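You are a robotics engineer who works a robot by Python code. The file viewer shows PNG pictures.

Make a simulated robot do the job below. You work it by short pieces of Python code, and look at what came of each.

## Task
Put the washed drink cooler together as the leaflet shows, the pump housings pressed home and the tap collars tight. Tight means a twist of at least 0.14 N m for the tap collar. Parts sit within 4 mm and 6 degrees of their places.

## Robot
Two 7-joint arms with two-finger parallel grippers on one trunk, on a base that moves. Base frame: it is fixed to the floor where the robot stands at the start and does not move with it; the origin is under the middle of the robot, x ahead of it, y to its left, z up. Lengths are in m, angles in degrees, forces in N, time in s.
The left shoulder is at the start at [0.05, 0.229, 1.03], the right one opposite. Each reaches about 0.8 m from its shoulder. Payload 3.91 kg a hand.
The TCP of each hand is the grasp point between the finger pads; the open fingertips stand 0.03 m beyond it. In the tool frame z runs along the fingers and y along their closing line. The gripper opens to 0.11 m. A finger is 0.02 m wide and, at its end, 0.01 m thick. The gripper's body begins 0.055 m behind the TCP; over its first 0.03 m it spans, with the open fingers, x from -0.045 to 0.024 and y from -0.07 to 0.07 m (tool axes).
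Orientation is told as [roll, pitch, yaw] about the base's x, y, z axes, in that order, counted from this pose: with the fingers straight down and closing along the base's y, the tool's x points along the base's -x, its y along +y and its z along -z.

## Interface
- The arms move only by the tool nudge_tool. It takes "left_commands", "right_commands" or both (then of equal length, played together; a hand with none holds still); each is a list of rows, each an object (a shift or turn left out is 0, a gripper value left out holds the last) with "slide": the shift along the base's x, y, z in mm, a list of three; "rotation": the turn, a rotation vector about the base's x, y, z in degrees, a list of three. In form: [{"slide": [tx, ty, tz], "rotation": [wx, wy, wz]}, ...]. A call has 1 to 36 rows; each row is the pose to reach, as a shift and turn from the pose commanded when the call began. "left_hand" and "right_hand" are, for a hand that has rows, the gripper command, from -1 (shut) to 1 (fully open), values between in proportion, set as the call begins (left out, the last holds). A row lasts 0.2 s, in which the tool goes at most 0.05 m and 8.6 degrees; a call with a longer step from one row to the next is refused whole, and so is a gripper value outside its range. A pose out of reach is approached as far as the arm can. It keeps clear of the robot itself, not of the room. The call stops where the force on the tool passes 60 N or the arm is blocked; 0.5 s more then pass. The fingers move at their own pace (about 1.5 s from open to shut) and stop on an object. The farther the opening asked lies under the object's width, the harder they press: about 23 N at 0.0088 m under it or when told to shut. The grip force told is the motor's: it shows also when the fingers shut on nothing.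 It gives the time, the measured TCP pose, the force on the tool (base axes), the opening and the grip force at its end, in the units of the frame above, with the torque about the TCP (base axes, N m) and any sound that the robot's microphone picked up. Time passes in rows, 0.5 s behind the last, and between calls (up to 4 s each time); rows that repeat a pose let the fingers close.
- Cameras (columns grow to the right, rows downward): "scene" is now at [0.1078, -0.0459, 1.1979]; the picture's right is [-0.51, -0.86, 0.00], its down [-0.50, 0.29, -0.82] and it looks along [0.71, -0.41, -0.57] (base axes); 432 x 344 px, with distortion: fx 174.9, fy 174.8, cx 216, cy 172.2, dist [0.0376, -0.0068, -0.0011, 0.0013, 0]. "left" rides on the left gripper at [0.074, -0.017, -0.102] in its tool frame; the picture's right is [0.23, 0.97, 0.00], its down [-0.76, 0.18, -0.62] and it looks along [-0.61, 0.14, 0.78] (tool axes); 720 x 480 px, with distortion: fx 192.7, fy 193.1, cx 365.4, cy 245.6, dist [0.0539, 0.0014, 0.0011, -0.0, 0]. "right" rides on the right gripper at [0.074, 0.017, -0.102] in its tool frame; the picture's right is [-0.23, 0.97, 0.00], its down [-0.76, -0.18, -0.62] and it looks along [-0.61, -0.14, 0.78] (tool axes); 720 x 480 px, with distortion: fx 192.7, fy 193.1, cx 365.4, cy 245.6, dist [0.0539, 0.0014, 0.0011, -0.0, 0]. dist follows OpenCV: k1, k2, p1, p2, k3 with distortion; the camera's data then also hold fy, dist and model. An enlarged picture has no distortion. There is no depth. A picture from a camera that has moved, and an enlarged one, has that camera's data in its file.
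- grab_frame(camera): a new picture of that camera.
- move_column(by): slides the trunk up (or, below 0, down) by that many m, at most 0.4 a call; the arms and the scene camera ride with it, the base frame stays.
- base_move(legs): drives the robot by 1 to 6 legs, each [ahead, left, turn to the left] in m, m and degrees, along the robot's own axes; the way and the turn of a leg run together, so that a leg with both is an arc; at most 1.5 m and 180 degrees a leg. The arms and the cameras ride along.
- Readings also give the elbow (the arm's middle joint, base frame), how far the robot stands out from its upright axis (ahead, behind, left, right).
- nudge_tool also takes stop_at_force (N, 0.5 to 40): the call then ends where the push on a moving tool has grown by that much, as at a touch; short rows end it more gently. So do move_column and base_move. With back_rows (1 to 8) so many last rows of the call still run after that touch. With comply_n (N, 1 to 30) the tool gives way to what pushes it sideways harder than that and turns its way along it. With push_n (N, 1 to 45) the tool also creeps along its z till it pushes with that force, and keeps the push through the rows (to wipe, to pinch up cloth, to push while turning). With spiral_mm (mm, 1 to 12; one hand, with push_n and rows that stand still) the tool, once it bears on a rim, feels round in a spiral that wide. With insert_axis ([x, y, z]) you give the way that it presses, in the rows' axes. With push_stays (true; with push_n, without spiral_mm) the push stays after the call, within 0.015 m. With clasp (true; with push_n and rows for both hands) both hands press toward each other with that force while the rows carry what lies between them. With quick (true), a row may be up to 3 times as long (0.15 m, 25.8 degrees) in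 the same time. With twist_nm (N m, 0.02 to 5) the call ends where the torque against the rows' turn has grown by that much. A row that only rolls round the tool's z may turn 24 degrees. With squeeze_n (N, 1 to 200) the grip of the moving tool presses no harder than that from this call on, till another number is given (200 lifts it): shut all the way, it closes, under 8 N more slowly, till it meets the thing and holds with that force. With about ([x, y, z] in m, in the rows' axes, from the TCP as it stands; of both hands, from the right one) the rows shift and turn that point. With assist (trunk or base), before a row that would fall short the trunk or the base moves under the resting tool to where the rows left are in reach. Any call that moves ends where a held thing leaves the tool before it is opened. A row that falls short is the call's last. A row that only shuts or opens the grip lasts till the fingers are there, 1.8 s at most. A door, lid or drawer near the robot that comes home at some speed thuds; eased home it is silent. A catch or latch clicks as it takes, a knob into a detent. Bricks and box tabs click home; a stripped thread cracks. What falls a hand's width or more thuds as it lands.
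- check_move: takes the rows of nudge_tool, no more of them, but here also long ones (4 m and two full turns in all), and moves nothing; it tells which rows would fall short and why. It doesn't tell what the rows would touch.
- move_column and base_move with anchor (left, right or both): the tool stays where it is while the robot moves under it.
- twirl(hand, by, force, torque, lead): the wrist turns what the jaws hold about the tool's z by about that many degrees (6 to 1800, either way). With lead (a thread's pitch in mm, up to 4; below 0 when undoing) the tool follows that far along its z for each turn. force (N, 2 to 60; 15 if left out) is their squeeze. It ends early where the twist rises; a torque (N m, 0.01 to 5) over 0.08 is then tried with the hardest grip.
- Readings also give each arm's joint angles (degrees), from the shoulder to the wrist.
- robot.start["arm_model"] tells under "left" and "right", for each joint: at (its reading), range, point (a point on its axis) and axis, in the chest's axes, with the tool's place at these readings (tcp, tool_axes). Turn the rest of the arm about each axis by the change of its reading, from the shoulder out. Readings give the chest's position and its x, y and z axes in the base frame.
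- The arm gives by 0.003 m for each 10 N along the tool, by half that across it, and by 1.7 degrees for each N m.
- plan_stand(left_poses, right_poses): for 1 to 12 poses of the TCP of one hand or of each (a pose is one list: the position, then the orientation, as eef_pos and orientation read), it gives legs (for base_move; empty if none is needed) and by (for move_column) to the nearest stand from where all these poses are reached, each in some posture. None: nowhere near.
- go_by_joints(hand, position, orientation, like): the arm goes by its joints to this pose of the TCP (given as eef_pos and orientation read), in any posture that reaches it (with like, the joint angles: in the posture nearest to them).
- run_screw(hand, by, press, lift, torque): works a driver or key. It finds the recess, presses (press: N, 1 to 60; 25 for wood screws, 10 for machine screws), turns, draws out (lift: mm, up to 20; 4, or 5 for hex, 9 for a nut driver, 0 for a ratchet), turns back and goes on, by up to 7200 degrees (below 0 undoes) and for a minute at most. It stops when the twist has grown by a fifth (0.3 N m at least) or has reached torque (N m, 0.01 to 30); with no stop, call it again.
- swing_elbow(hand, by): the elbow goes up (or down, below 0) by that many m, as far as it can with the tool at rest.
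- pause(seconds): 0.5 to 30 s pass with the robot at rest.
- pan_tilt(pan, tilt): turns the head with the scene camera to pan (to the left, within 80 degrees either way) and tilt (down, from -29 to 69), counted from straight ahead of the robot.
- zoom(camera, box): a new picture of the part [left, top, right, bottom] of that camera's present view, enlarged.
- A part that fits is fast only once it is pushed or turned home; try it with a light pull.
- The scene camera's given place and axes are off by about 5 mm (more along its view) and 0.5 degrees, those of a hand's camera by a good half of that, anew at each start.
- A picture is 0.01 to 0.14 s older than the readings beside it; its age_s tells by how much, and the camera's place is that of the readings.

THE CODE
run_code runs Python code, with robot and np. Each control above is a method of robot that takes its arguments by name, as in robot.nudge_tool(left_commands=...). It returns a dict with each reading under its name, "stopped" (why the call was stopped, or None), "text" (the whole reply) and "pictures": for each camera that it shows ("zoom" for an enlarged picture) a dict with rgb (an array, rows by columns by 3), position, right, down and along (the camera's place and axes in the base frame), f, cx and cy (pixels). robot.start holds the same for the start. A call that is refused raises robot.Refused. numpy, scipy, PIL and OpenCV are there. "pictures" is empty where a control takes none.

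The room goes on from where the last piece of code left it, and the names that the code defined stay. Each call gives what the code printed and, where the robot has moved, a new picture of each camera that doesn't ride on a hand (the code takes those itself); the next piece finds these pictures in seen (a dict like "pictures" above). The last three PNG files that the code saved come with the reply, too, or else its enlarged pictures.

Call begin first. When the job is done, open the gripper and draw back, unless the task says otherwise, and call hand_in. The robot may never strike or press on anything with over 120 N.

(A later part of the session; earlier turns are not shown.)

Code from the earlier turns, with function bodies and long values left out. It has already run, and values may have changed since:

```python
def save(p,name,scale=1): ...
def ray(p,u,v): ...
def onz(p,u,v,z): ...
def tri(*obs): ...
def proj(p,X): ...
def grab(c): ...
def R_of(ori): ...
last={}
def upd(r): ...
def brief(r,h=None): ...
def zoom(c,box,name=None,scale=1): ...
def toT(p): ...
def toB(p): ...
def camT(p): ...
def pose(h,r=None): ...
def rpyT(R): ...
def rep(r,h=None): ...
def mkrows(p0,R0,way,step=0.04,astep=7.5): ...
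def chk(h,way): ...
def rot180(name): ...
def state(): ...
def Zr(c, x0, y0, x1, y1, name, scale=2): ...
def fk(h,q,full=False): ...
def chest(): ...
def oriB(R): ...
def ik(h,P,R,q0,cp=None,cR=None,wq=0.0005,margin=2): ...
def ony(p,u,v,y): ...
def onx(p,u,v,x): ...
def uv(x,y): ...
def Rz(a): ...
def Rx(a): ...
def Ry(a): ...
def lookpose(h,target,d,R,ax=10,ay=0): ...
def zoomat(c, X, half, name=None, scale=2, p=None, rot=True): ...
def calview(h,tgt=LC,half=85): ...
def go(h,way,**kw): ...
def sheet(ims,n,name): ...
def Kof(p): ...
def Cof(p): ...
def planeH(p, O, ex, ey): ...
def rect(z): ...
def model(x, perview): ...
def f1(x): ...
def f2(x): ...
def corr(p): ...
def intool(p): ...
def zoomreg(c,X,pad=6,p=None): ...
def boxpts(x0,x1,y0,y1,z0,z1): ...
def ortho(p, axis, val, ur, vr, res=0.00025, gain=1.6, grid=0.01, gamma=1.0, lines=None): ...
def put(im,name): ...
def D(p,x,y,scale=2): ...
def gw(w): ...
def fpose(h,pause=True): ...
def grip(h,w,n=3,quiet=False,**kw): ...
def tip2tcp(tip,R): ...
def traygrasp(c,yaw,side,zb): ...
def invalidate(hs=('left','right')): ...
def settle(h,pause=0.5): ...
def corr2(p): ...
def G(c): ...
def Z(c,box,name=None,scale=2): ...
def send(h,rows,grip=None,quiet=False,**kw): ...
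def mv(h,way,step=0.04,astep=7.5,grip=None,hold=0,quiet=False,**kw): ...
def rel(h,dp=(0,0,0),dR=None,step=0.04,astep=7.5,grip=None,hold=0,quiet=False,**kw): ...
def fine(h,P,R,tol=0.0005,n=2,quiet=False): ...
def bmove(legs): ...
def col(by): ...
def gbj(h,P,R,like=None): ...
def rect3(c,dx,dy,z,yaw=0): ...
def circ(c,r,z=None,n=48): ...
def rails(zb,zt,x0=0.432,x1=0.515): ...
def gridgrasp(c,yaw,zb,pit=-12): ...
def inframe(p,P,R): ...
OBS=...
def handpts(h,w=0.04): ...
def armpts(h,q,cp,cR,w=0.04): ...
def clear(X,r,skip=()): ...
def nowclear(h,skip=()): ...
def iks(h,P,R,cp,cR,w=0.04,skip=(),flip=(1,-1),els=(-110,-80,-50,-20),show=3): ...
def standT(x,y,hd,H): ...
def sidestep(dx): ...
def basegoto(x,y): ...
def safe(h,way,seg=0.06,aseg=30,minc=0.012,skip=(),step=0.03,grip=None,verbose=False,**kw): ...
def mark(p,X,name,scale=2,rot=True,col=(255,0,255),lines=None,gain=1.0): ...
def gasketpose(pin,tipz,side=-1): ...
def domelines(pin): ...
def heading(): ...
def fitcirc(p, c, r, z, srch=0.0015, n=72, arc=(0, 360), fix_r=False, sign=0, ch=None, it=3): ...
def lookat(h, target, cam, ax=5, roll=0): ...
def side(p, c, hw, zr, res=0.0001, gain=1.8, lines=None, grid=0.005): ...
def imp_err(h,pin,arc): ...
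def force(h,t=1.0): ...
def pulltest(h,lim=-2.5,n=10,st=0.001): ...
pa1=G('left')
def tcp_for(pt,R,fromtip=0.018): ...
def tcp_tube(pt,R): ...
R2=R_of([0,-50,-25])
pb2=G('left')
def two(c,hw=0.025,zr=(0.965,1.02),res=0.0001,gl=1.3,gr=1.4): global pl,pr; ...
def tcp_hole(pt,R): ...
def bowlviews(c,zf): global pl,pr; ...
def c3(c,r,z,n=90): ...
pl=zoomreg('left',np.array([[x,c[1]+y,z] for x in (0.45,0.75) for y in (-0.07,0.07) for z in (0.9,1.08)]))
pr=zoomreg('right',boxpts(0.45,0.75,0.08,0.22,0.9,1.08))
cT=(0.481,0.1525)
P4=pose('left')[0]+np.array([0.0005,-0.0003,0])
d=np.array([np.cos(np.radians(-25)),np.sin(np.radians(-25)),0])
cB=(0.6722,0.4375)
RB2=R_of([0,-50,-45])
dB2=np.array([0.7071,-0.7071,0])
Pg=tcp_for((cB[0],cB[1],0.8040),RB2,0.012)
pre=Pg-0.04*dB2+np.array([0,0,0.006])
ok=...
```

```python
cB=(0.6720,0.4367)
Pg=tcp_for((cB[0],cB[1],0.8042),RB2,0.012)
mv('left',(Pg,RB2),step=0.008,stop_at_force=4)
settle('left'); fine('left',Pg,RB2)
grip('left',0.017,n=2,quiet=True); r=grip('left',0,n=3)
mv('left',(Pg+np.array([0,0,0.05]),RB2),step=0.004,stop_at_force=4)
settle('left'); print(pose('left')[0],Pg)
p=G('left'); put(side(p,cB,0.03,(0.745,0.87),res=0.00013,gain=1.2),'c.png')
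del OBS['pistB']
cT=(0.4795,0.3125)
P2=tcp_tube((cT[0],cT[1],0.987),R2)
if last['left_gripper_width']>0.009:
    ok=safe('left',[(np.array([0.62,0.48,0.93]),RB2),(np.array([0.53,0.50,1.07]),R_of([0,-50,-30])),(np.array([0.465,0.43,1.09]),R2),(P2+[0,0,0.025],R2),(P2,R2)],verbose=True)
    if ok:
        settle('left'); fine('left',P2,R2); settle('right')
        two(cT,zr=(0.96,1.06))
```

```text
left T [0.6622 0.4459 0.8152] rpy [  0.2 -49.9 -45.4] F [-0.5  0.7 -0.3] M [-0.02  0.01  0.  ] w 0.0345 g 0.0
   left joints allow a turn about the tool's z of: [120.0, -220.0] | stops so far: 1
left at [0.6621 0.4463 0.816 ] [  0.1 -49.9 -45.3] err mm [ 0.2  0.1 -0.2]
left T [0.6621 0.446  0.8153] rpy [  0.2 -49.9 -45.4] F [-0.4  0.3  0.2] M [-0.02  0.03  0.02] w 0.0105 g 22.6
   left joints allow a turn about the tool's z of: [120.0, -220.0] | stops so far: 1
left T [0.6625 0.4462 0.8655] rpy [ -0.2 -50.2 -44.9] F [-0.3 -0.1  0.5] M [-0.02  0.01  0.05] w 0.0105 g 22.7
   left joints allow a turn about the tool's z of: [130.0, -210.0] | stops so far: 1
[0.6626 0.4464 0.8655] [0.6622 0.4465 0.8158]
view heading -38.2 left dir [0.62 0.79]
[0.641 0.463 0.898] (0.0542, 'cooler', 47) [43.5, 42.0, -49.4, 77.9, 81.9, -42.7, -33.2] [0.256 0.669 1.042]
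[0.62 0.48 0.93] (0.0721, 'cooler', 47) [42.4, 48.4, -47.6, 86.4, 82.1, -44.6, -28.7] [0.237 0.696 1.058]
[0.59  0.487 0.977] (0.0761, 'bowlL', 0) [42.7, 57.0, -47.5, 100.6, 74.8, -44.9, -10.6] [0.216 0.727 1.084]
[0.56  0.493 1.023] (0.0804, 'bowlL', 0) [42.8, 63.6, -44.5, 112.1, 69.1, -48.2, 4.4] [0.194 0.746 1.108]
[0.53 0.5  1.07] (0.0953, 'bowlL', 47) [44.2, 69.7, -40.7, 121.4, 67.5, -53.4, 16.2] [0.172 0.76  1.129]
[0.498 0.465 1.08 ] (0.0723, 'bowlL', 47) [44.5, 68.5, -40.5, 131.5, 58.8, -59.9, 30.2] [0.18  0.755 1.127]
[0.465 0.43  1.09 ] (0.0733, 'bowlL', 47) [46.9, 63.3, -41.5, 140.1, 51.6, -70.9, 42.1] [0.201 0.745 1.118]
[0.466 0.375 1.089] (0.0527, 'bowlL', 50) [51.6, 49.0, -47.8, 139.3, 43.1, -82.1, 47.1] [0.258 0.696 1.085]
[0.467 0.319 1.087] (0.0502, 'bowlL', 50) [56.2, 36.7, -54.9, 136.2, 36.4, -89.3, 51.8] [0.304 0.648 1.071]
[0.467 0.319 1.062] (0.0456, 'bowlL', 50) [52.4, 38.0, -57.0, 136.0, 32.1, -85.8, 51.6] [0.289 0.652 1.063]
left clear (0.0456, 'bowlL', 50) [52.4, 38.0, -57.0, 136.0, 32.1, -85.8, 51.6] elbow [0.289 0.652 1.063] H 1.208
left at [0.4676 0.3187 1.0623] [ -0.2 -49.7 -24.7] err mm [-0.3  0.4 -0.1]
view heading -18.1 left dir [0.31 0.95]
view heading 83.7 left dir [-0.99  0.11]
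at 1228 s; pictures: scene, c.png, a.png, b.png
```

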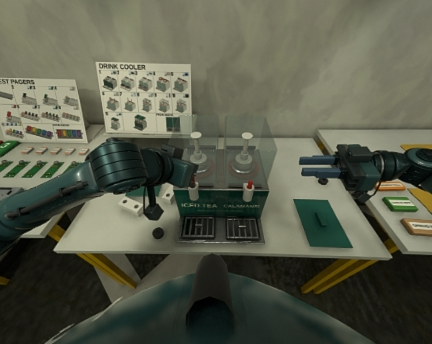

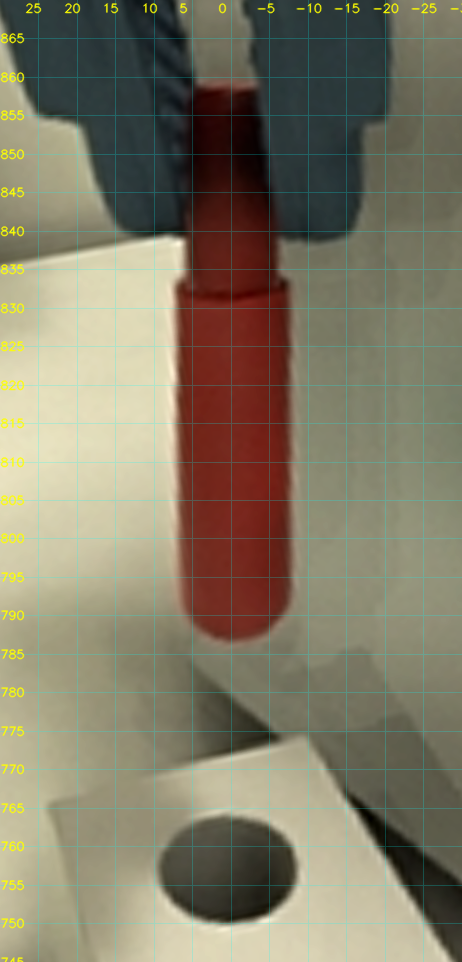

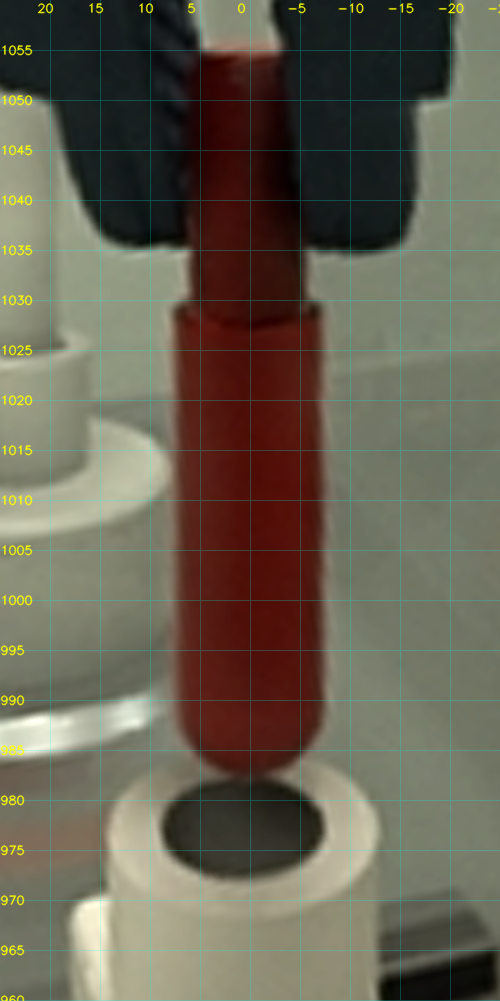

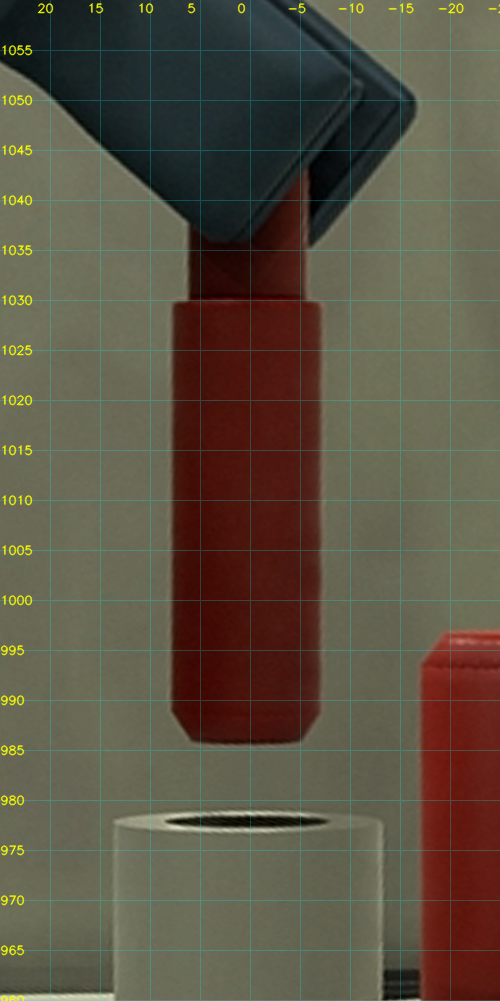

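```python
P3=pose('left')[0]+np.array([0.0003,0.0007,-0.005])
mv('left',(P3,R2),step=0.003,quiet=True); settle('left'); fine('left',P3,R2,tol=0.0004)
r=mv('left',[(P3+[0,0,-0.0505],R2)],step=0.0015,stop_at_force=2.8)
settle('left'); print(pose('left')[0], P3)
two(cT,zr=(0.94,1.03))
```

```text
left at [0.4678 0.3199 1.0562] [  0.3 -50.1 -25.5] err mm [ 0.3 -0.2  0.1]
left T [0.468  0.3198 1.0082] rpy [ -0.1 -49.6 -24.7] F [-0.8 -0.4  1.1] M [ 0.02 -0.03  0.03] w 0.0105 g 22.9
STOPPED stopped in row 34 (left hand): the force on the tool changed by as much as was asked; the commanded pose now lies on the row's line, as far along as the tool got
   left joints allow a turn about the tool's z of: [300.0, -160.0] | stops so far: 1 | stopped in row 34 (left hand): the force on the tool changed by as much as was asked; the commanded pose now lies on the row's line, as far along as the tool got
[0.4681 0.3198 1.0082] [0.4681 0.3197 1.0563]
view heading -18.2 left dir [0.31 0.95]
view heading 83.7 left dir [-0.99  0.11]
at 1238 s; pictures: scene, a.png, b.png
```

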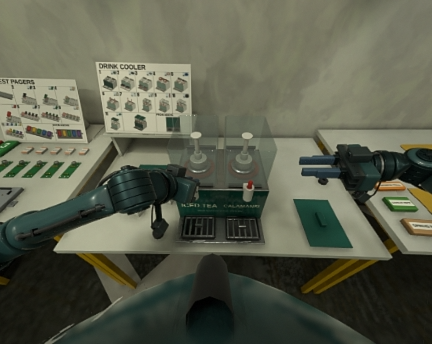

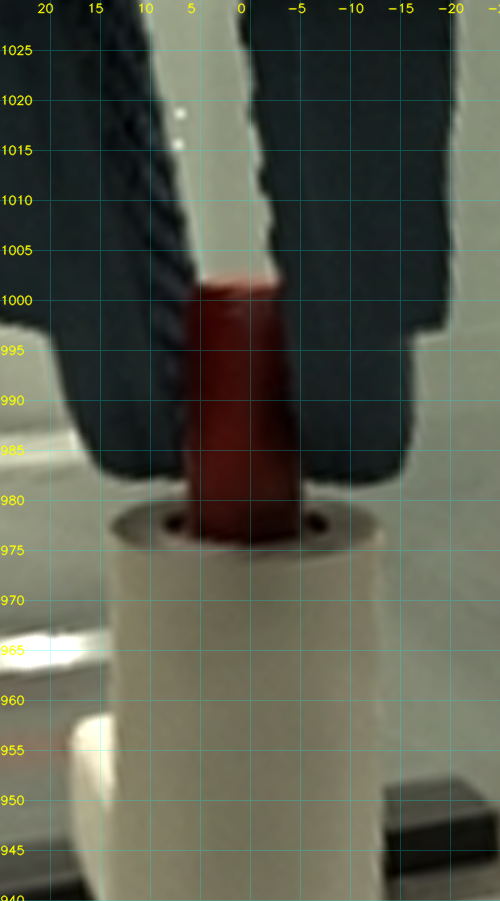

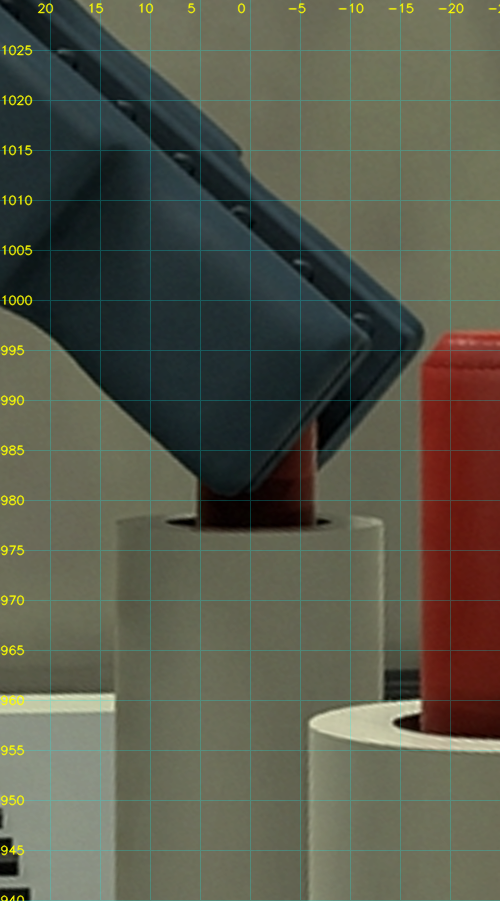

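```python
grip('left',0.035,n=3); invalidate(['left']); settle('left')
rel('left',-0.02*d+np.array([0,0,0.04]),step=0.01,stop_at_force=3)
settle('left')
OBS['tapL']=(0.465,0.53,0.298,0.326,0.917,1.003)
two(cT,zr=(0.94,1.03))
RC=R_of([0,-25,0])
ok=safe('left',[(np.array([0.45,0.40,1.05]),R_of([0,-45,-15])),(np.array([0.46,0.50,0.95]),R_of([0,-35,0])),(np.array([0.45,0.47,0.80]),RC)],grip=gw(0.06),verbose=True)
if ok:
    settle('left'); p=zoomreg('left',boxpts(0.43,0.49,0.434,0.494,0.72,0.74))
    put(ortho(p,'z',0.7365,(0.434,0.494),(0.43,0.49),res=0.0001,gain=2.0),'c.png')
```

```text
left T [0.4681 0.32   1.0081] rpy [ -0.8 -49.8 -24.3] F [ 0.   0.8 -0.9] M [ 0.01 -0.02 -0.02] w 0.0346 g 0.0
   left joints allow a turn about the tool's z of: [300.0, -160.0] | stops so far: 1
left T [0.4502 0.3281 1.0484] rpy [ -0.8 -49.8 -24.3] F [ 0.3  0.2 -1.4] M [0.01 0.01 0.  ] w 0.0346 g 0.1
   left joints allow a turn about the tool's z of: [300.0, -170.0] | stops so far: 1
view heading -19.3 left dir [0.33 0.94]
view heading 83.7 left dir [-0.99  0.11]
[0.45  0.364 1.05 ] (0.0481, 'tapL', 47) [47.5, 45.8, -53.2, 141.2, 33.5, -86.8, 53.7] [0.257 0.686 1.061]
[0.45 0.4  1.05] (0.0558, 'tapL', 47) [46.2, 51.1, -49.8, 141.7, 37.2, -87.3, 54.9] [0.239 0.706 1.072]
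[0.453 0.433 1.017] (0.0626, 'tapL', 47) [42.1, 56.8, -50.8, 139.3, 35.7, -82.8, 57.3] [0.21  0.726 1.078]
[0.457 0.467 0.983] (0.0774, 'bowlL', 47) [37.7, 61.0, -50.5, 136.2, 35.2, -79.5, 58.9] [0.192 0.736 1.086]
[0.46 0.5  0.95] (0.0906, 'cooler', 47) [34.1, 63.7, -50.7, 131.8, 34.8, -76.1, 59.9] [0.174 0.741 1.086]
[0.457 0.49  0.9  ] (0.0791, 'cooler', 47) [30.5, 59.5, -54.1, 126.8, 30.5, -74.1, 59.8] [0.177 0.734 1.068]
[0.453 0.48  0.85 ] (0.0738, 'cooler', 47) [27.9, 54.7, -56.9, 120.2, 27.6, -71.9, 59.0] [0.182 0.715 1.043]
[0.45 0.47 0.8 ] (0.0423, 'trays', 47) [26.7, 50.6, -60.7, 113.1, 25.9, -68.7, 58.9] [0.185 0.702 1.022]
left clear (0.0423, 'trays', 47) [26.7, 50.6, -60.7, 113.1, 25.9, -68.7, 58.9] elbow [0.185 0.702 1.022] H 1.208
at 1250 s; pictures: scene, a.png, b.png, c.png
```

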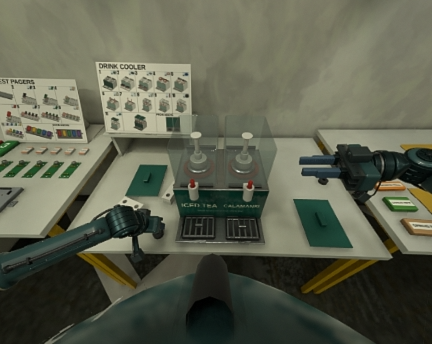

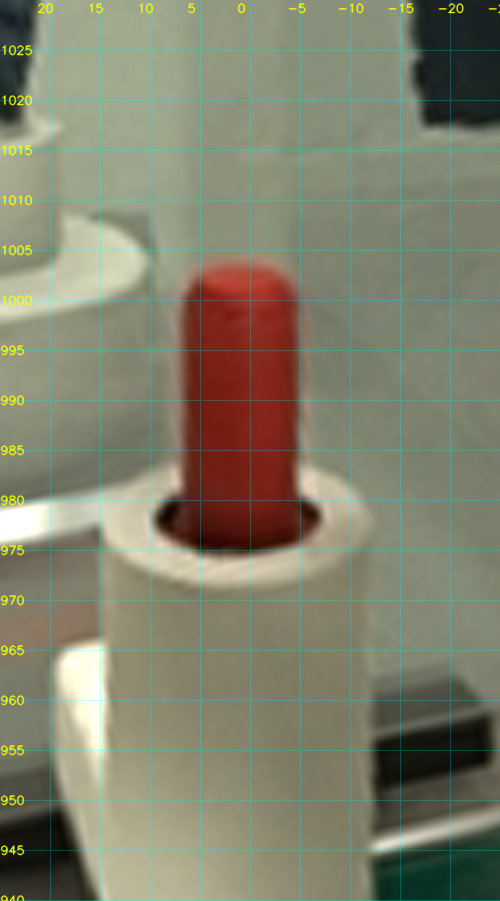

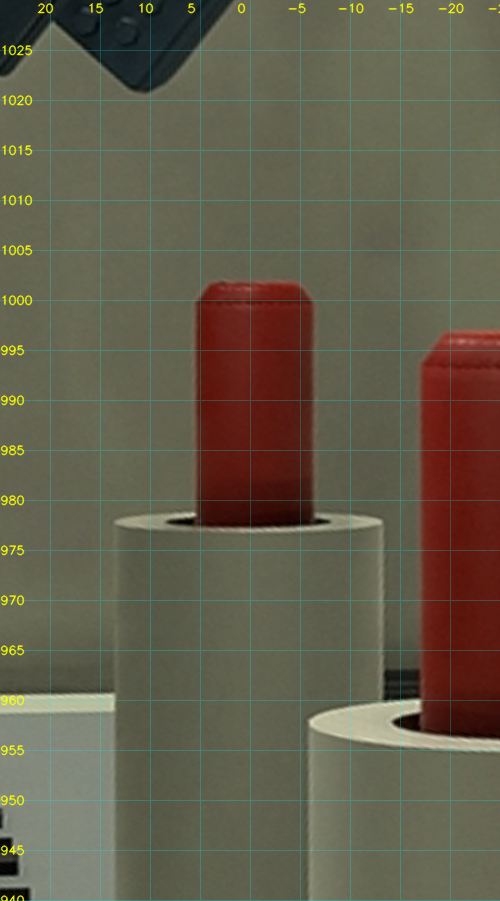

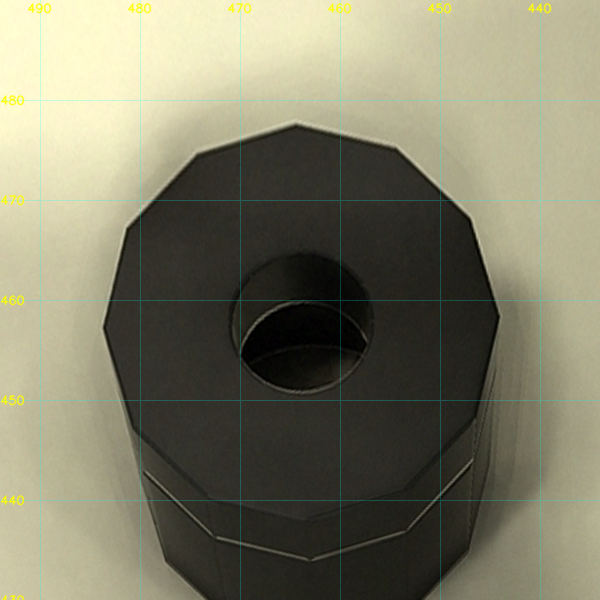

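```python
cC=np.array([0.4580,0.4638]); yawC=-13.3
RCg=R_of([0,-25,yawC])
def tcp_collar(c,ztip,R):
    # pad centre line crosses the collar axis 4 mm above the finger tip's centre
    z=R[:,2]; pt=np.array([c[0],c[1],ztip])+z*0.0+np.array([z[0],z[1],0])/abs(z[2])*0.004
    return pt-0.03*z
Pg=tcp_collar(cC,0.7277,RCg); print(Pg)
ok=safe('left',[(Pg+[0,0,0.022],RCg)],skip=('collarL',),grip=gw(0.052))
settle('left'); fine('left',Pg+[0,0,0.022],RCg)
p=zoomreg('left',boxpts(0.43,0.49,0.434,0.494,0.72,0.76))
put(ortho(p,'z',0.7365,(0.424,0.504),(0.42,0.50),res=0.0001,gain=2.0),'a.png')
put(side(p,cC,0.04,(0.70,0.77),res=0.0001,gain=2.0),'b.png')
```

```text
[0.4475 0.4663 0.7549]
left clear (0.0319, 'trays', 47) [26.8, 52.0, -63.7, 109.9, 28.7, -59.1, 46.6] elbow [0.179 0.706 1.028] H 1.208
left at [0.4471 0.4663 0.7768] [  0.  -24.6 -13.4] err mm [ 0.4 -0.   0.1]
view heading -5.4 left dir [0.09 1.  ]
at 1254 s; pictures: scene, a.png, b.png
```

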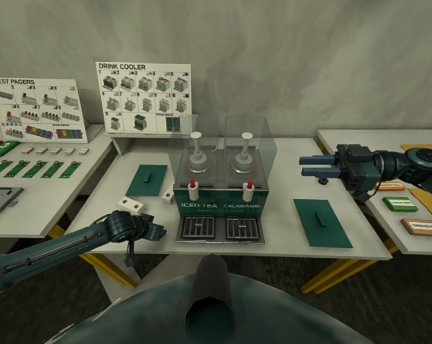

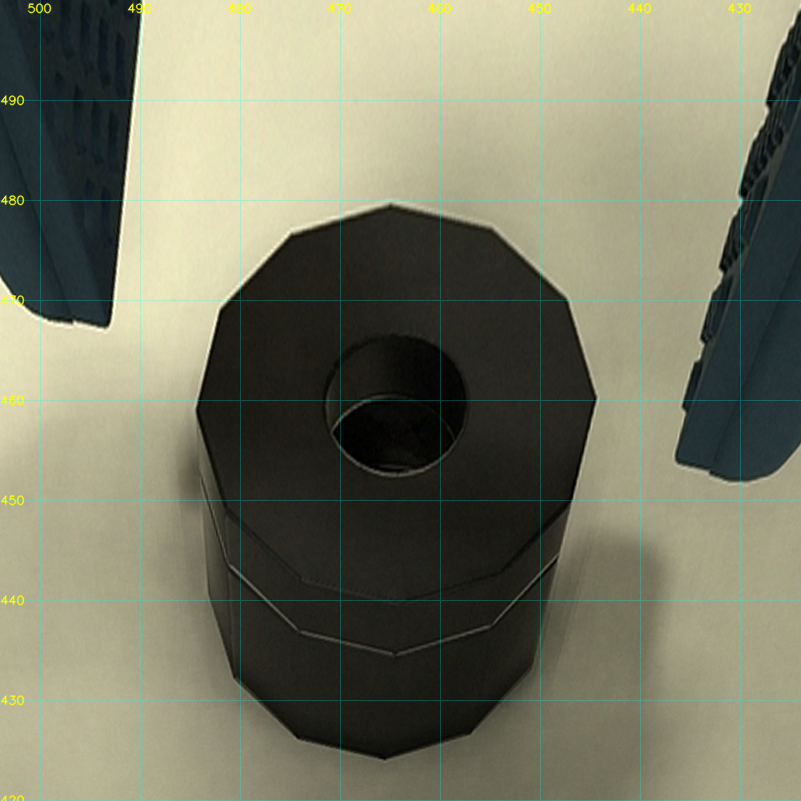

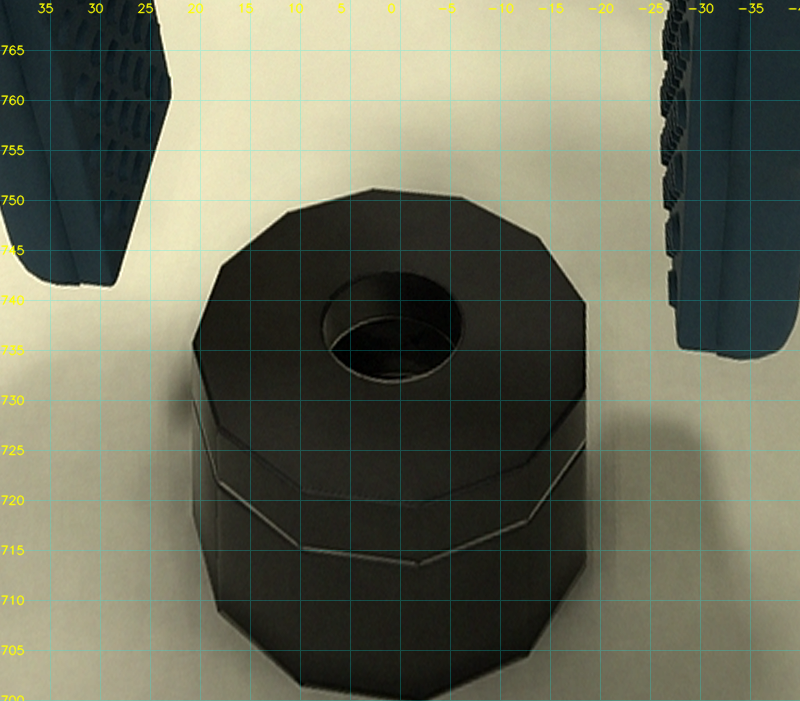

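```python
cC=np.array([0.4594,0.4643])
Pg=tcp_collar(cC,0.7277,RCg)
mv('left',(Pg,RCg),step=0.004,stop_at_force=3)
settle('left'); fine('left',Pg,RCg)
grip('left',0.043,n=2,quiet=True); r=grip('left',0,n=3)
Pc,Rc=pose('left')
p=zoomreg('left',boxpts(0.43,0.49,0.434,0.494,0.72,0.76))
put(ortho(p,'z',0.7365,(0.424,0.504),(0.42,0.50),res=0.0001,gain=2.0),'a.png')
cc=fitcirc(p,cC,0.0071,0.7365,srch=0.002); print(cc)
colT=Rc.T@(np.array([cc[0][0],cc[0][1],0.720])-Pc); colR=Rc.T.copy(); print(colT)
mv('left',(Pg+[0,0,0.04],RCg),step=0.01)
settle('left')
Pc,Rc=pose('left'); cb=Pc+Rc@colT
p=zoomreg('left',boxpts(0.43,0.49,0.434,0.494,0.76,0.80))
put(ortho(p,'z',cb[2]+0.0165,(0.424,0.504),(0.42,0.50),res=0.0001,gain=2.0),'b.png'); print(cb)
```

```text
left T [0.4481 0.4662 0.7531] rpy [  0.2 -25.  -13.4] F [-0.3 -0.2 -0.1] M [-0.02  0.02  0.  ] w 0.0519 g 0.1
   left joints allow a turn about the tool's z of: [280.0, -190.0] | stops so far: 1
left at [0.4486 0.4666 0.7545] [  0.2 -25.  -13.5] err mm [0.2 0.2 0.4]
left T [0.448  0.4662 0.7532] rpy [  0.2 -25.  -13.4] F [-1.4 -0.4  0. ] M [0.   0.   0.01] w 0.0385 g 22.5
   left joints allow a turn about the tool's z of: [280.0, -190.0] | stops so far: 1
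(array([0.4586, 0.4642]), np.float64(0.0069972717309905955), 0.05179204911029884)
[0.0043 0.0004 0.0346]
left T [0.4488 0.4668 0.7942] rpy [ -0.2 -25.2 -13.4] F [-0.3  1.2  0.1] M [ 0.03  0.01 -0.03] w 0.0385 g 22.6
   left joints allow a turn about the tool's z of: [270.0, -190.0] | stops so far: 1
[0.4595 0.4648 0.7611]
at 1261 s; pictures: scene, a.png, b.png
```

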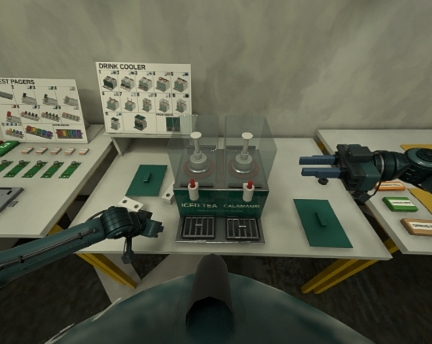

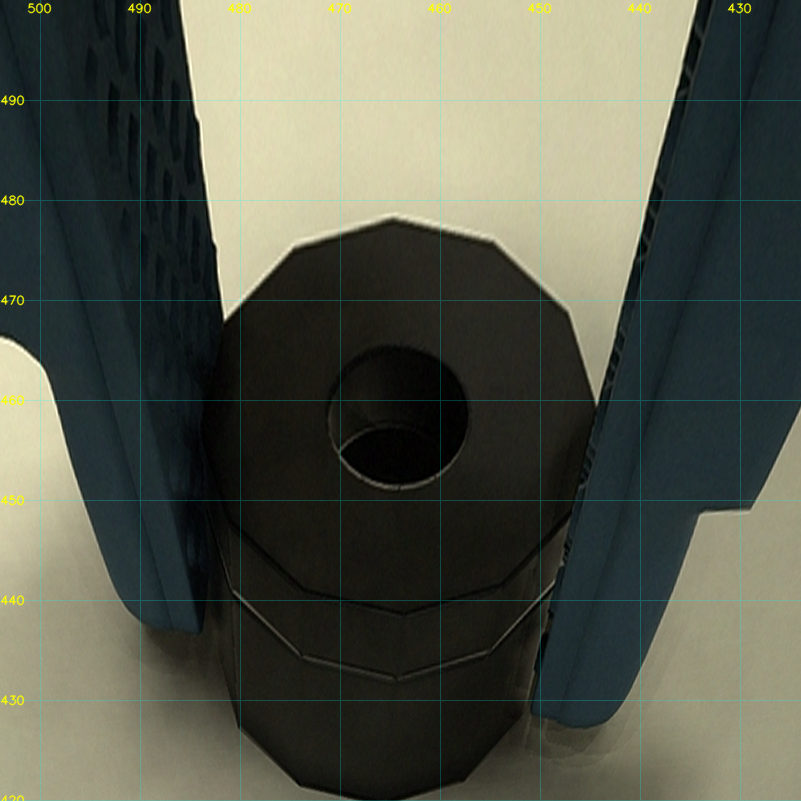

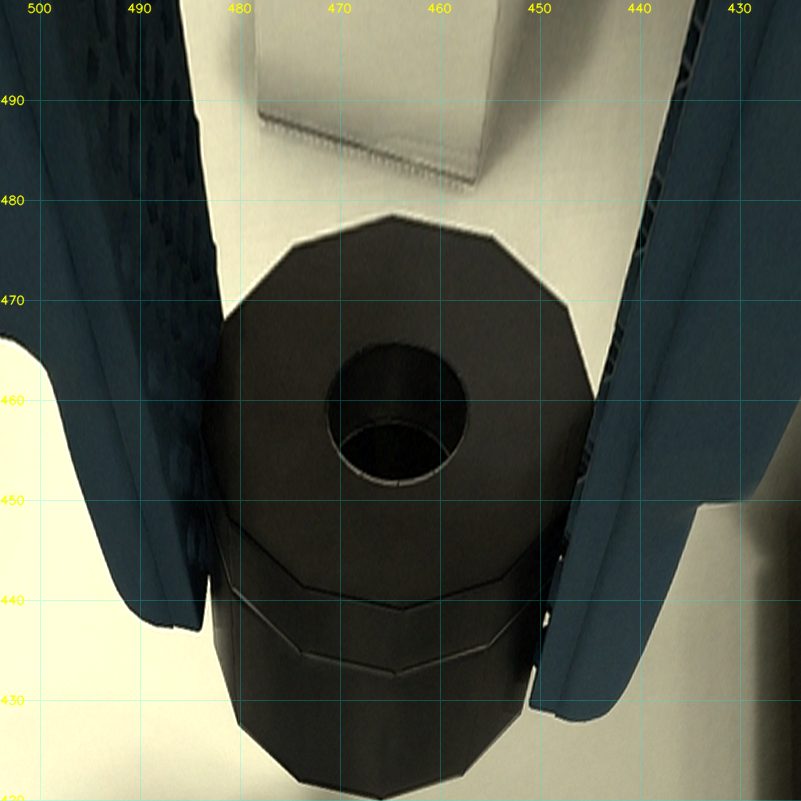

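```python
del OBS['collarL']
def tcp_col(pt,R): return np.array(pt)-R@colT
def Rcy(y): return R_of([0,-25,y])
cT=(0.4797,0.3130)
P2=tcp_col((cT[0],cT[1],1.008),Rcy(15))
ok=safe('left',[(np.array([0.47,0.48,0.95]),Rcy(-10)),(np.array([0.465,0.42,1.06]),Rcy(0)),(P2+[0,0,0.02],Rcy(15)),(P2,Rcy(15))],verbose=True)
if ok:
    settle('left'); fine('left',P2,Rcy(15)); settle('right')
    two(cT,hw=0.035,zr=(0.955,1.045),res=0.0001,gl=1.6,gr=1.8)
```

```text
[0.456 0.471 0.846] (0.0728, 'cooler', 10) [32.2, 56.3, -60.3, 118.0, 36.7, -66.6, 46.2] [0.187 0.723 1.056]
[0.463 0.476 0.898] (0.0773, 'cooler', 47) [36.8, 57.9, -56.8, 122.4, 42.8, -73.7, 46.2] [0.194 0.727 1.073]
[0.47 0.48 0.95] (0.0742, 'bowlL', 0) [42.2, 58.6, -52.9, 124.7, 49.9, -80.5, 46.0] [0.206 0.73  1.088]
[0.468 0.46  0.987] (0.0609, 'bowlL', 10) [47.2, 53.9, -51.7, 127.1, 51.2, -90.1, 52.0] [0.228 0.713 1.083]
[0.467 0.44  1.023] (0.056, 'bowlL', 10) [53.8, 48.9, -51.6, 128.2, 54.4, -99.3, 58.7] [0.262 0.695 1.091]
[0.465 0.42  1.06 ] (0.0551, 'bowlL', 47) [62.5, 44.5, -53.9, 128.1, 59.0, -106.0, 66.6] [0.292 0.678 1.113]
[0.467 0.365 1.061] (0.0478, 'bowlL', 47) [74.4, 34.5, -68.1, 123.4, 60.0, -107.1, 84.5] [0.341 0.635 1.141]
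[0.469 0.31  1.061] (0.0412, 'bowlL', 47) [83.3, 24.0, -79.7, 115.9, 63.1, -105.2, 99.9] [0.374 0.585 1.182]
[0.469 0.31  1.041] (0.0294, 'tapL', 50) [83.2, 24.6, -84.3, 116.0, 61.4, -101.2, 101.4] [0.371 0.59  1.188]
left clear (0.0294, 'tapL', 50) [83.2, 24.6, -84.3, 116.0, 61.4, -101.2, 101.4] elbow [0.371 0.59  1.188] H 1.217
left at [0.4693 0.3097 1.0411] [  0.1 -25.3  15.1] err mm [0.1 0.1 0.1]
view heading 23.4 left dir [-0.4   0.92]
view heading 83.6 left dir [-0.99  0.11]
at 1271 s; pictures: scene, a.png, b.png
```

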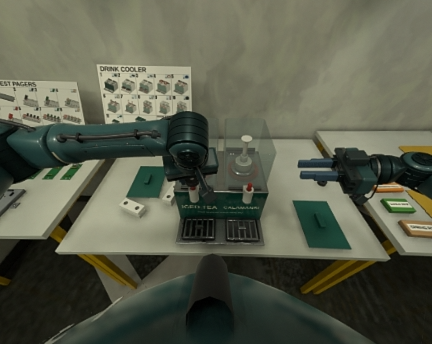

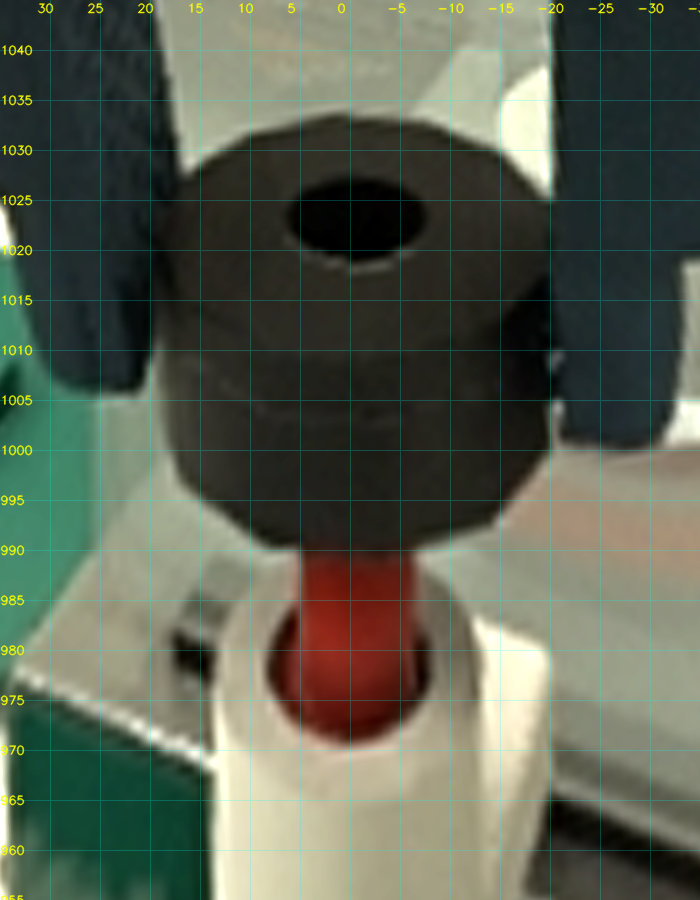

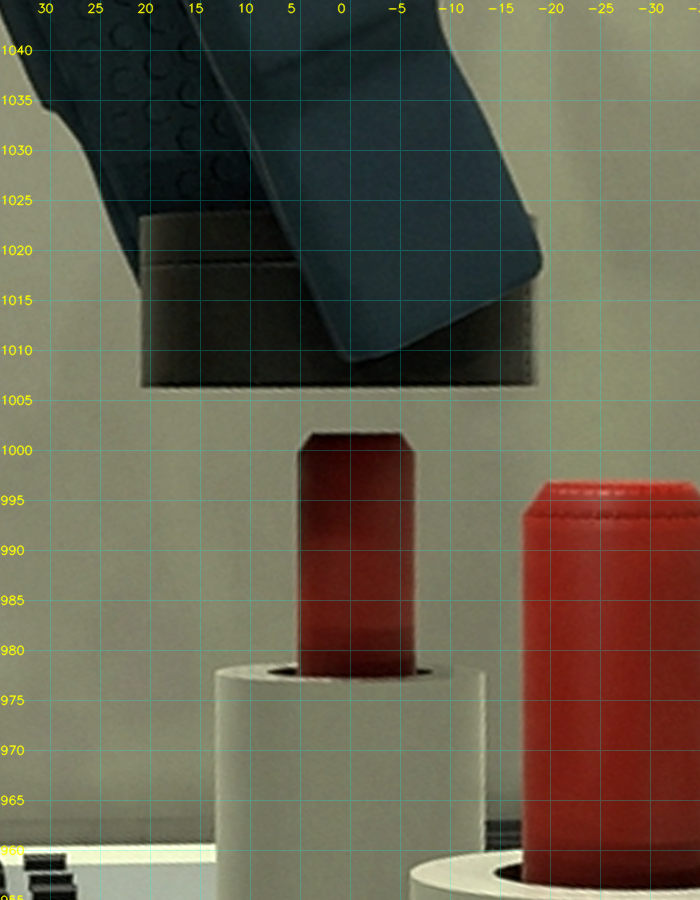

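```python
P3=pose('left')[0]+np.array([0.0013,0.0012,-0.012])
mv('left',(P3,Rcy(15)),step=0.003,quiet=True); settle('left'); fine('left',P3,Rcy(15),tol=0.0004)
P4=P3+[0,0,-0.014]
mv('left',(P4,Rcy(15)),step=0.0015,stop_at_force=2.5); settle('left'); print(pose('left')[0],P4)
two(cT,hw=0.035,zr=(0.95,1.02),res=0.0001,gl=1.6,gr=1.8)
```

```text
left at [0.4698 0.3106 1.0276] [  0.2 -24.7  15. ] err mm [-0.3 -0.1  0.2]
left T [0.4678 0.3105 1.0121] rpy [ -0.  -25.2  14.5] F [ 0.4  0.3 -0.2] M [-0.03 -0.03 -0.04] w 0.0385 g 23.0
   left joints allow a turn about the tool's z of: [290.0, -80.0] | stops so far: 1
[0.4679 0.3106 1.0122] [0.4695 0.3105 1.0138]
view heading 22.6 left dir [-0.38  0.92]
view heading 83.6 left dir [-0.99  0.11]
at 1278 s; pictures: scene, a.png, b.png
```

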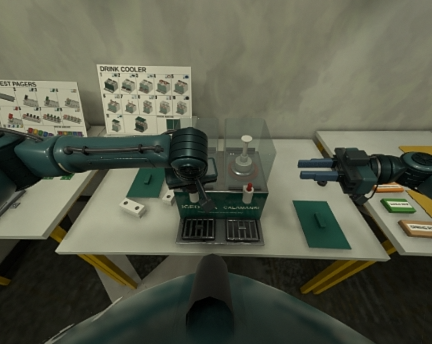

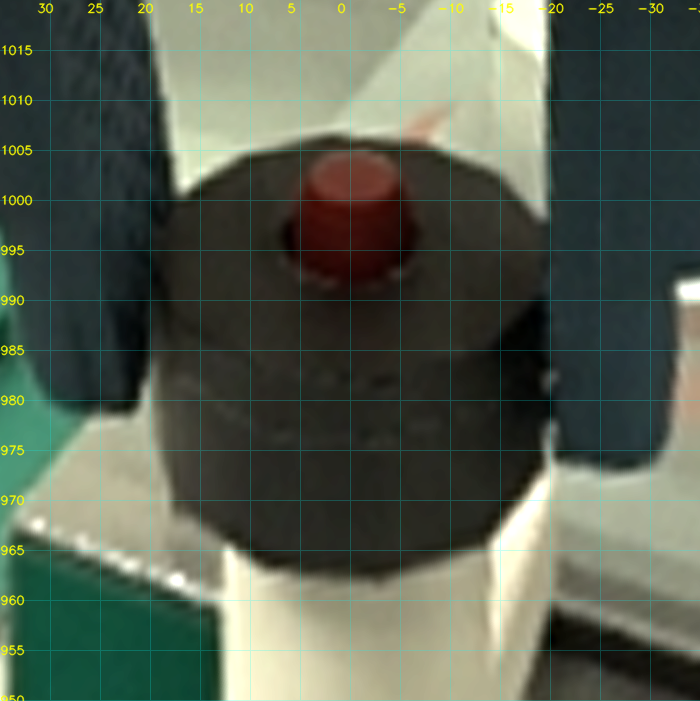

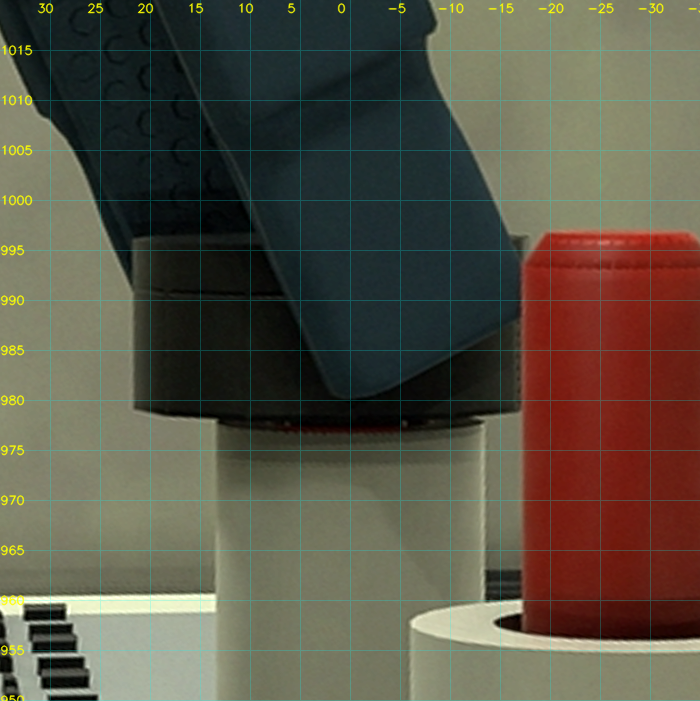

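```python
P5=pose('left')[0]+np.array([0.0019,0.0005,0.0003])
fine('left',P5,Rcy(15),tol=0.0004,n=3)
two(cT,hw=0.035,zr=(0.95,1.02),res=0.0001,gl=1.6,gr=1.8)
```

```text
left at [0.4697 0.3112 1.0124] [  0.1 -25.2  15.1] err mm [ 0.2 -0.1  0.1]
view heading 22.8 left dir [-0.39  0.92]
view heading 83.6 left dir [-0.99  0.11]
at 1281 s; pictures: scene, a.png, b.png
```

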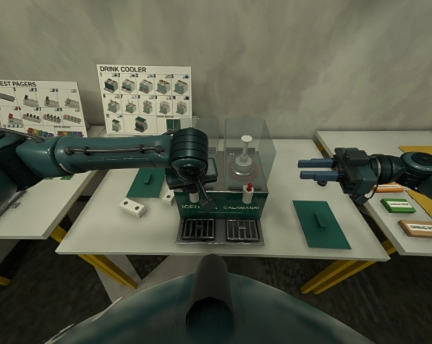

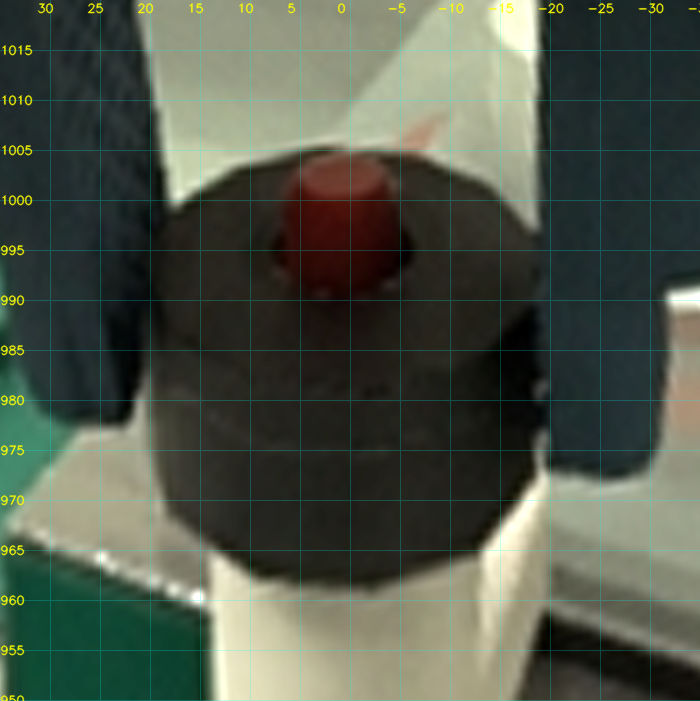

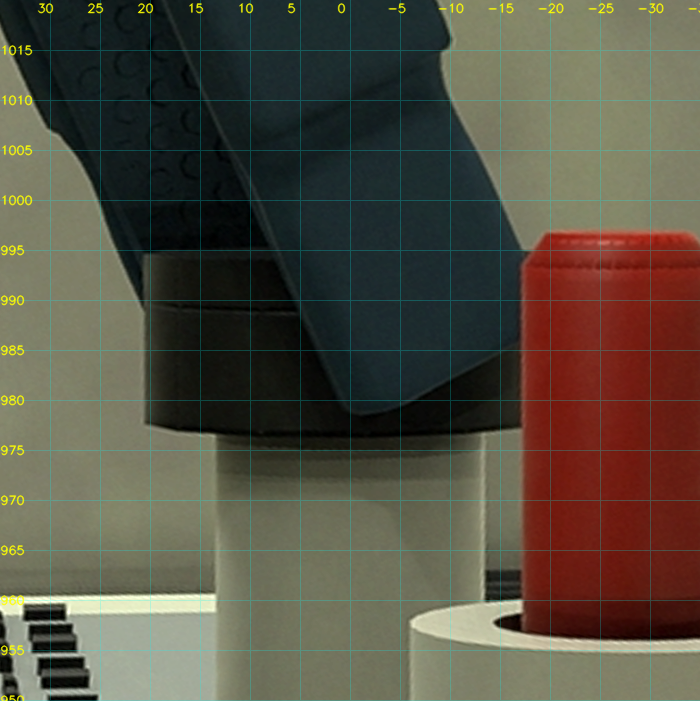

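```python
P6=pose('left')[0]+np.array([0.0007,0.0001,0])
mv('left',[(P6,Rcy(15)),(P6+[0,0,-0.013],Rcy(15))],step=0.001,stop_at_force=2.2); settle('left'); print(pose('left')[0],P6,force('left',1.0))
two(cT,hw=0.035,zr=(0.95,1.02),res=0.0001,gl=1.6,gr=1.8)
```

```text
left T [0.4697 0.312  1.011 ] rpy [ -0.3 -24.7  15.2] F [-0.1  0.8  1. ] M [ 0.02 -0.03  0.01] w 0.0385 g 22.7
STOPPED stopped in row 4 (left hand): the force on the tool changed by as much as was asked; the commanded pose now lies on the row's line, as far along as the tool got
   left joints allow a turn about the tool's z of: [290.0, -80.0] | stops so far: 1 | stopped in row 4 (left hand): the force on the tool changed by as much as was asked; the commanded pose now lies on the row's line, as far along as the tool got
[0.4697 0.312  1.011 ] [0.4701 0.3119 1.011 ] (array([-0.2425,  0.4808,  0.4   ]), array([ 0.0009, -0.0141,  0.02  ]))
view heading 22.8 left dir [-0.39  0.92]
view heading 83.6 left dir [-0.99  0.11]
at 1283 s; pictures: scene, a.png, b.png
```

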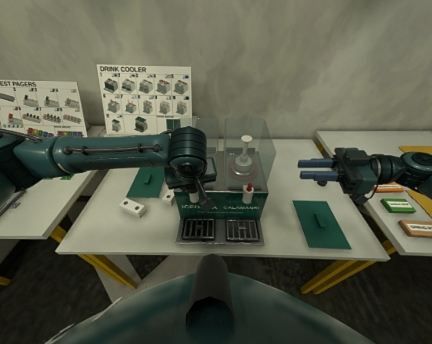

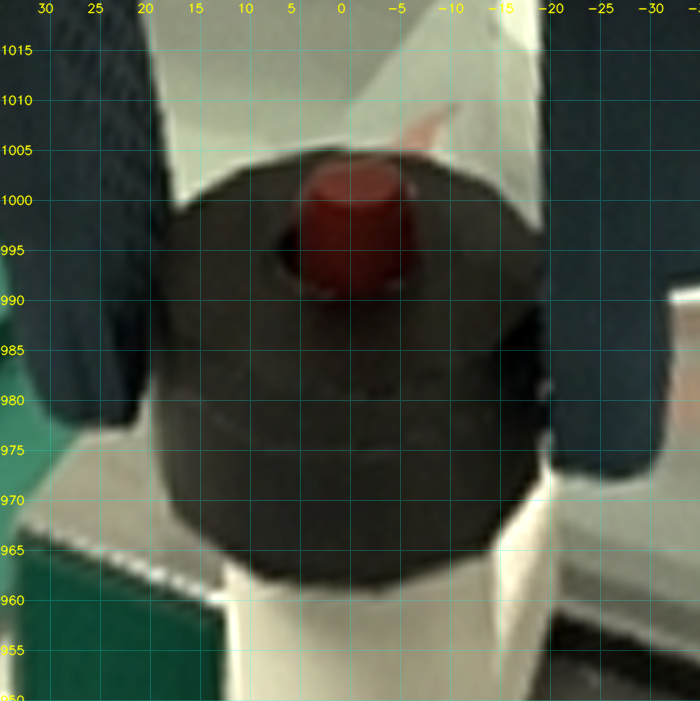

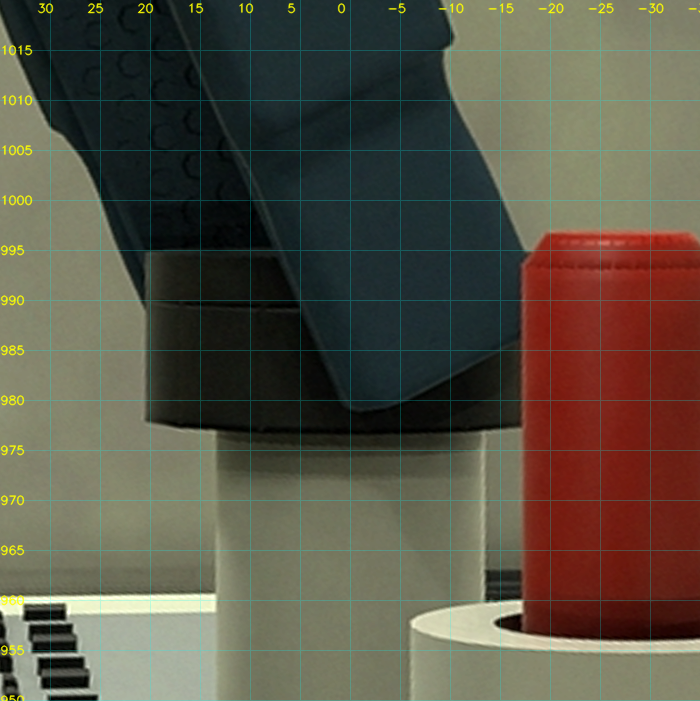

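```python
rel('left',(0.0007,-0.0007,0.0015),step=0.001,hold=2); settle('left')
def two2(c,hw=0.03,zr=(0.96,1.01),res=0.00008):
    global pl,pr
    B=np.array([[c[0]+dx,c[1]+dy,z] for dx in(-hw,hw) for dy in (-hw,hw) for z in zr])
    pl=zoomreg('left',B); pr=zoomreg('right',B)
    put(side(pl,c,hw,(zr[0]-0.01,zr[1]),res=res,gain=1.8),'a.png')
    put(side(pr,c,hw,zr,res=res,gain=1.9),'b.png')
two2(cT)
```

```text
left T [0.4708 0.3105 1.0132] rpy [ -0.3 -24.7  15.2] F [ 0.5 -0.   0.4] M [-0.01 -0.01  0.  ] w 0.0385 g 23.0
   left joints allow a turn about the tool's z of: [280.0, -80.0] | stops so far: 1
view heading 23.1 left dir [-0.39  0.92]
view heading 83.6 left dir [-0.99  0.11]
at 1285 s; pictures: scene, a.png, b.png
```

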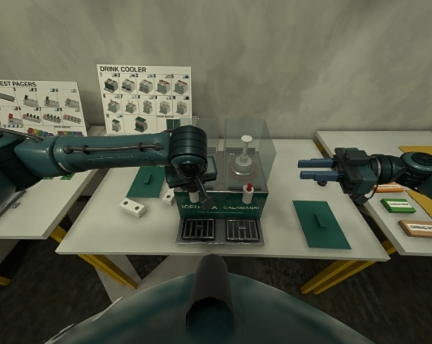

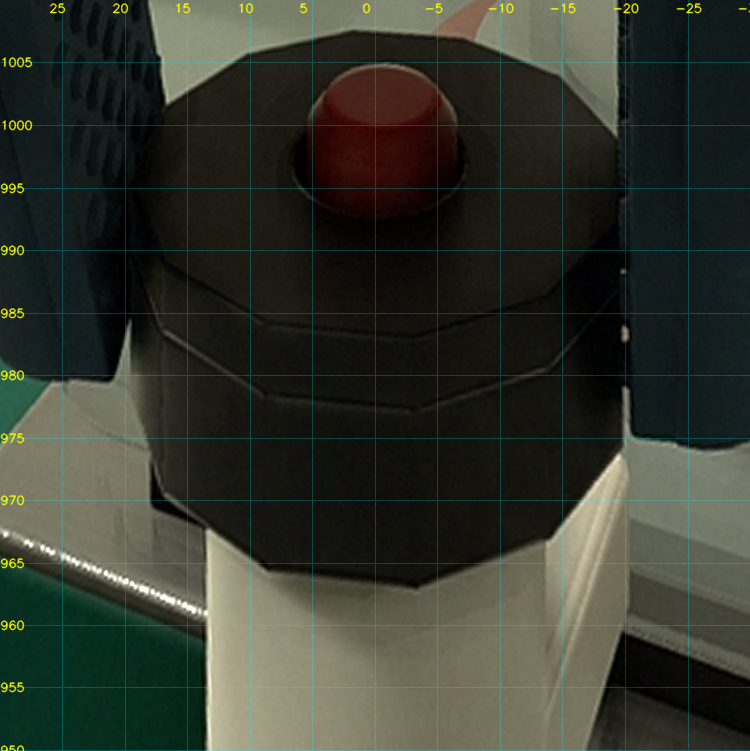

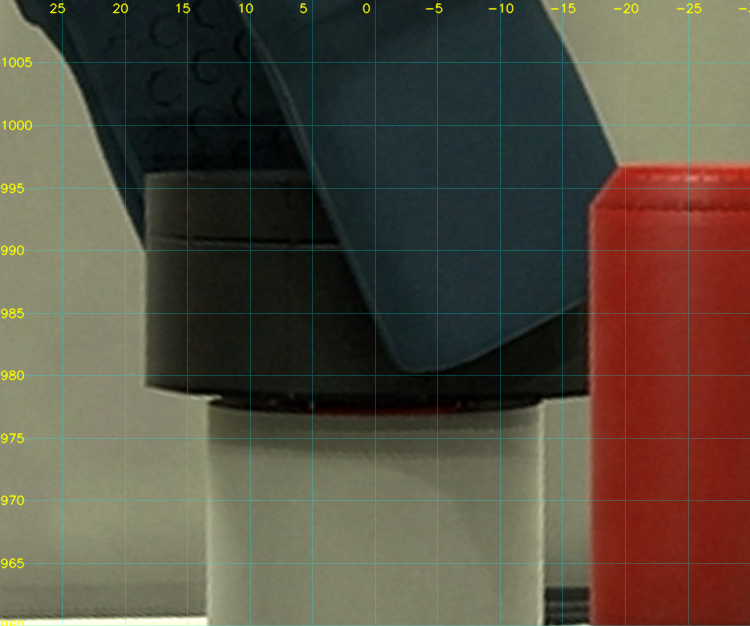

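```python
rel('left',(-0.0011,-0.0002,0),step=0.001,hold=2); settle('left')
two2(cT)
```

```text
left T [0.47   0.311  1.0129] rpy [ -0.3 -24.7  15.2] F [ 0.8  0.3 -0.1] M [ 0.02 -0.02 -0.01] w 0.0385 g 22.5
   left joints allow a turn about the tool's z of: [290.0, -80.0] | stops so far: 1
view heading 22.9 left dir [-0.39  0.92]
view heading 83.6 left dir [-0.99  0.11]
at 1286 s; pictures: scene, a.png, b.png
```

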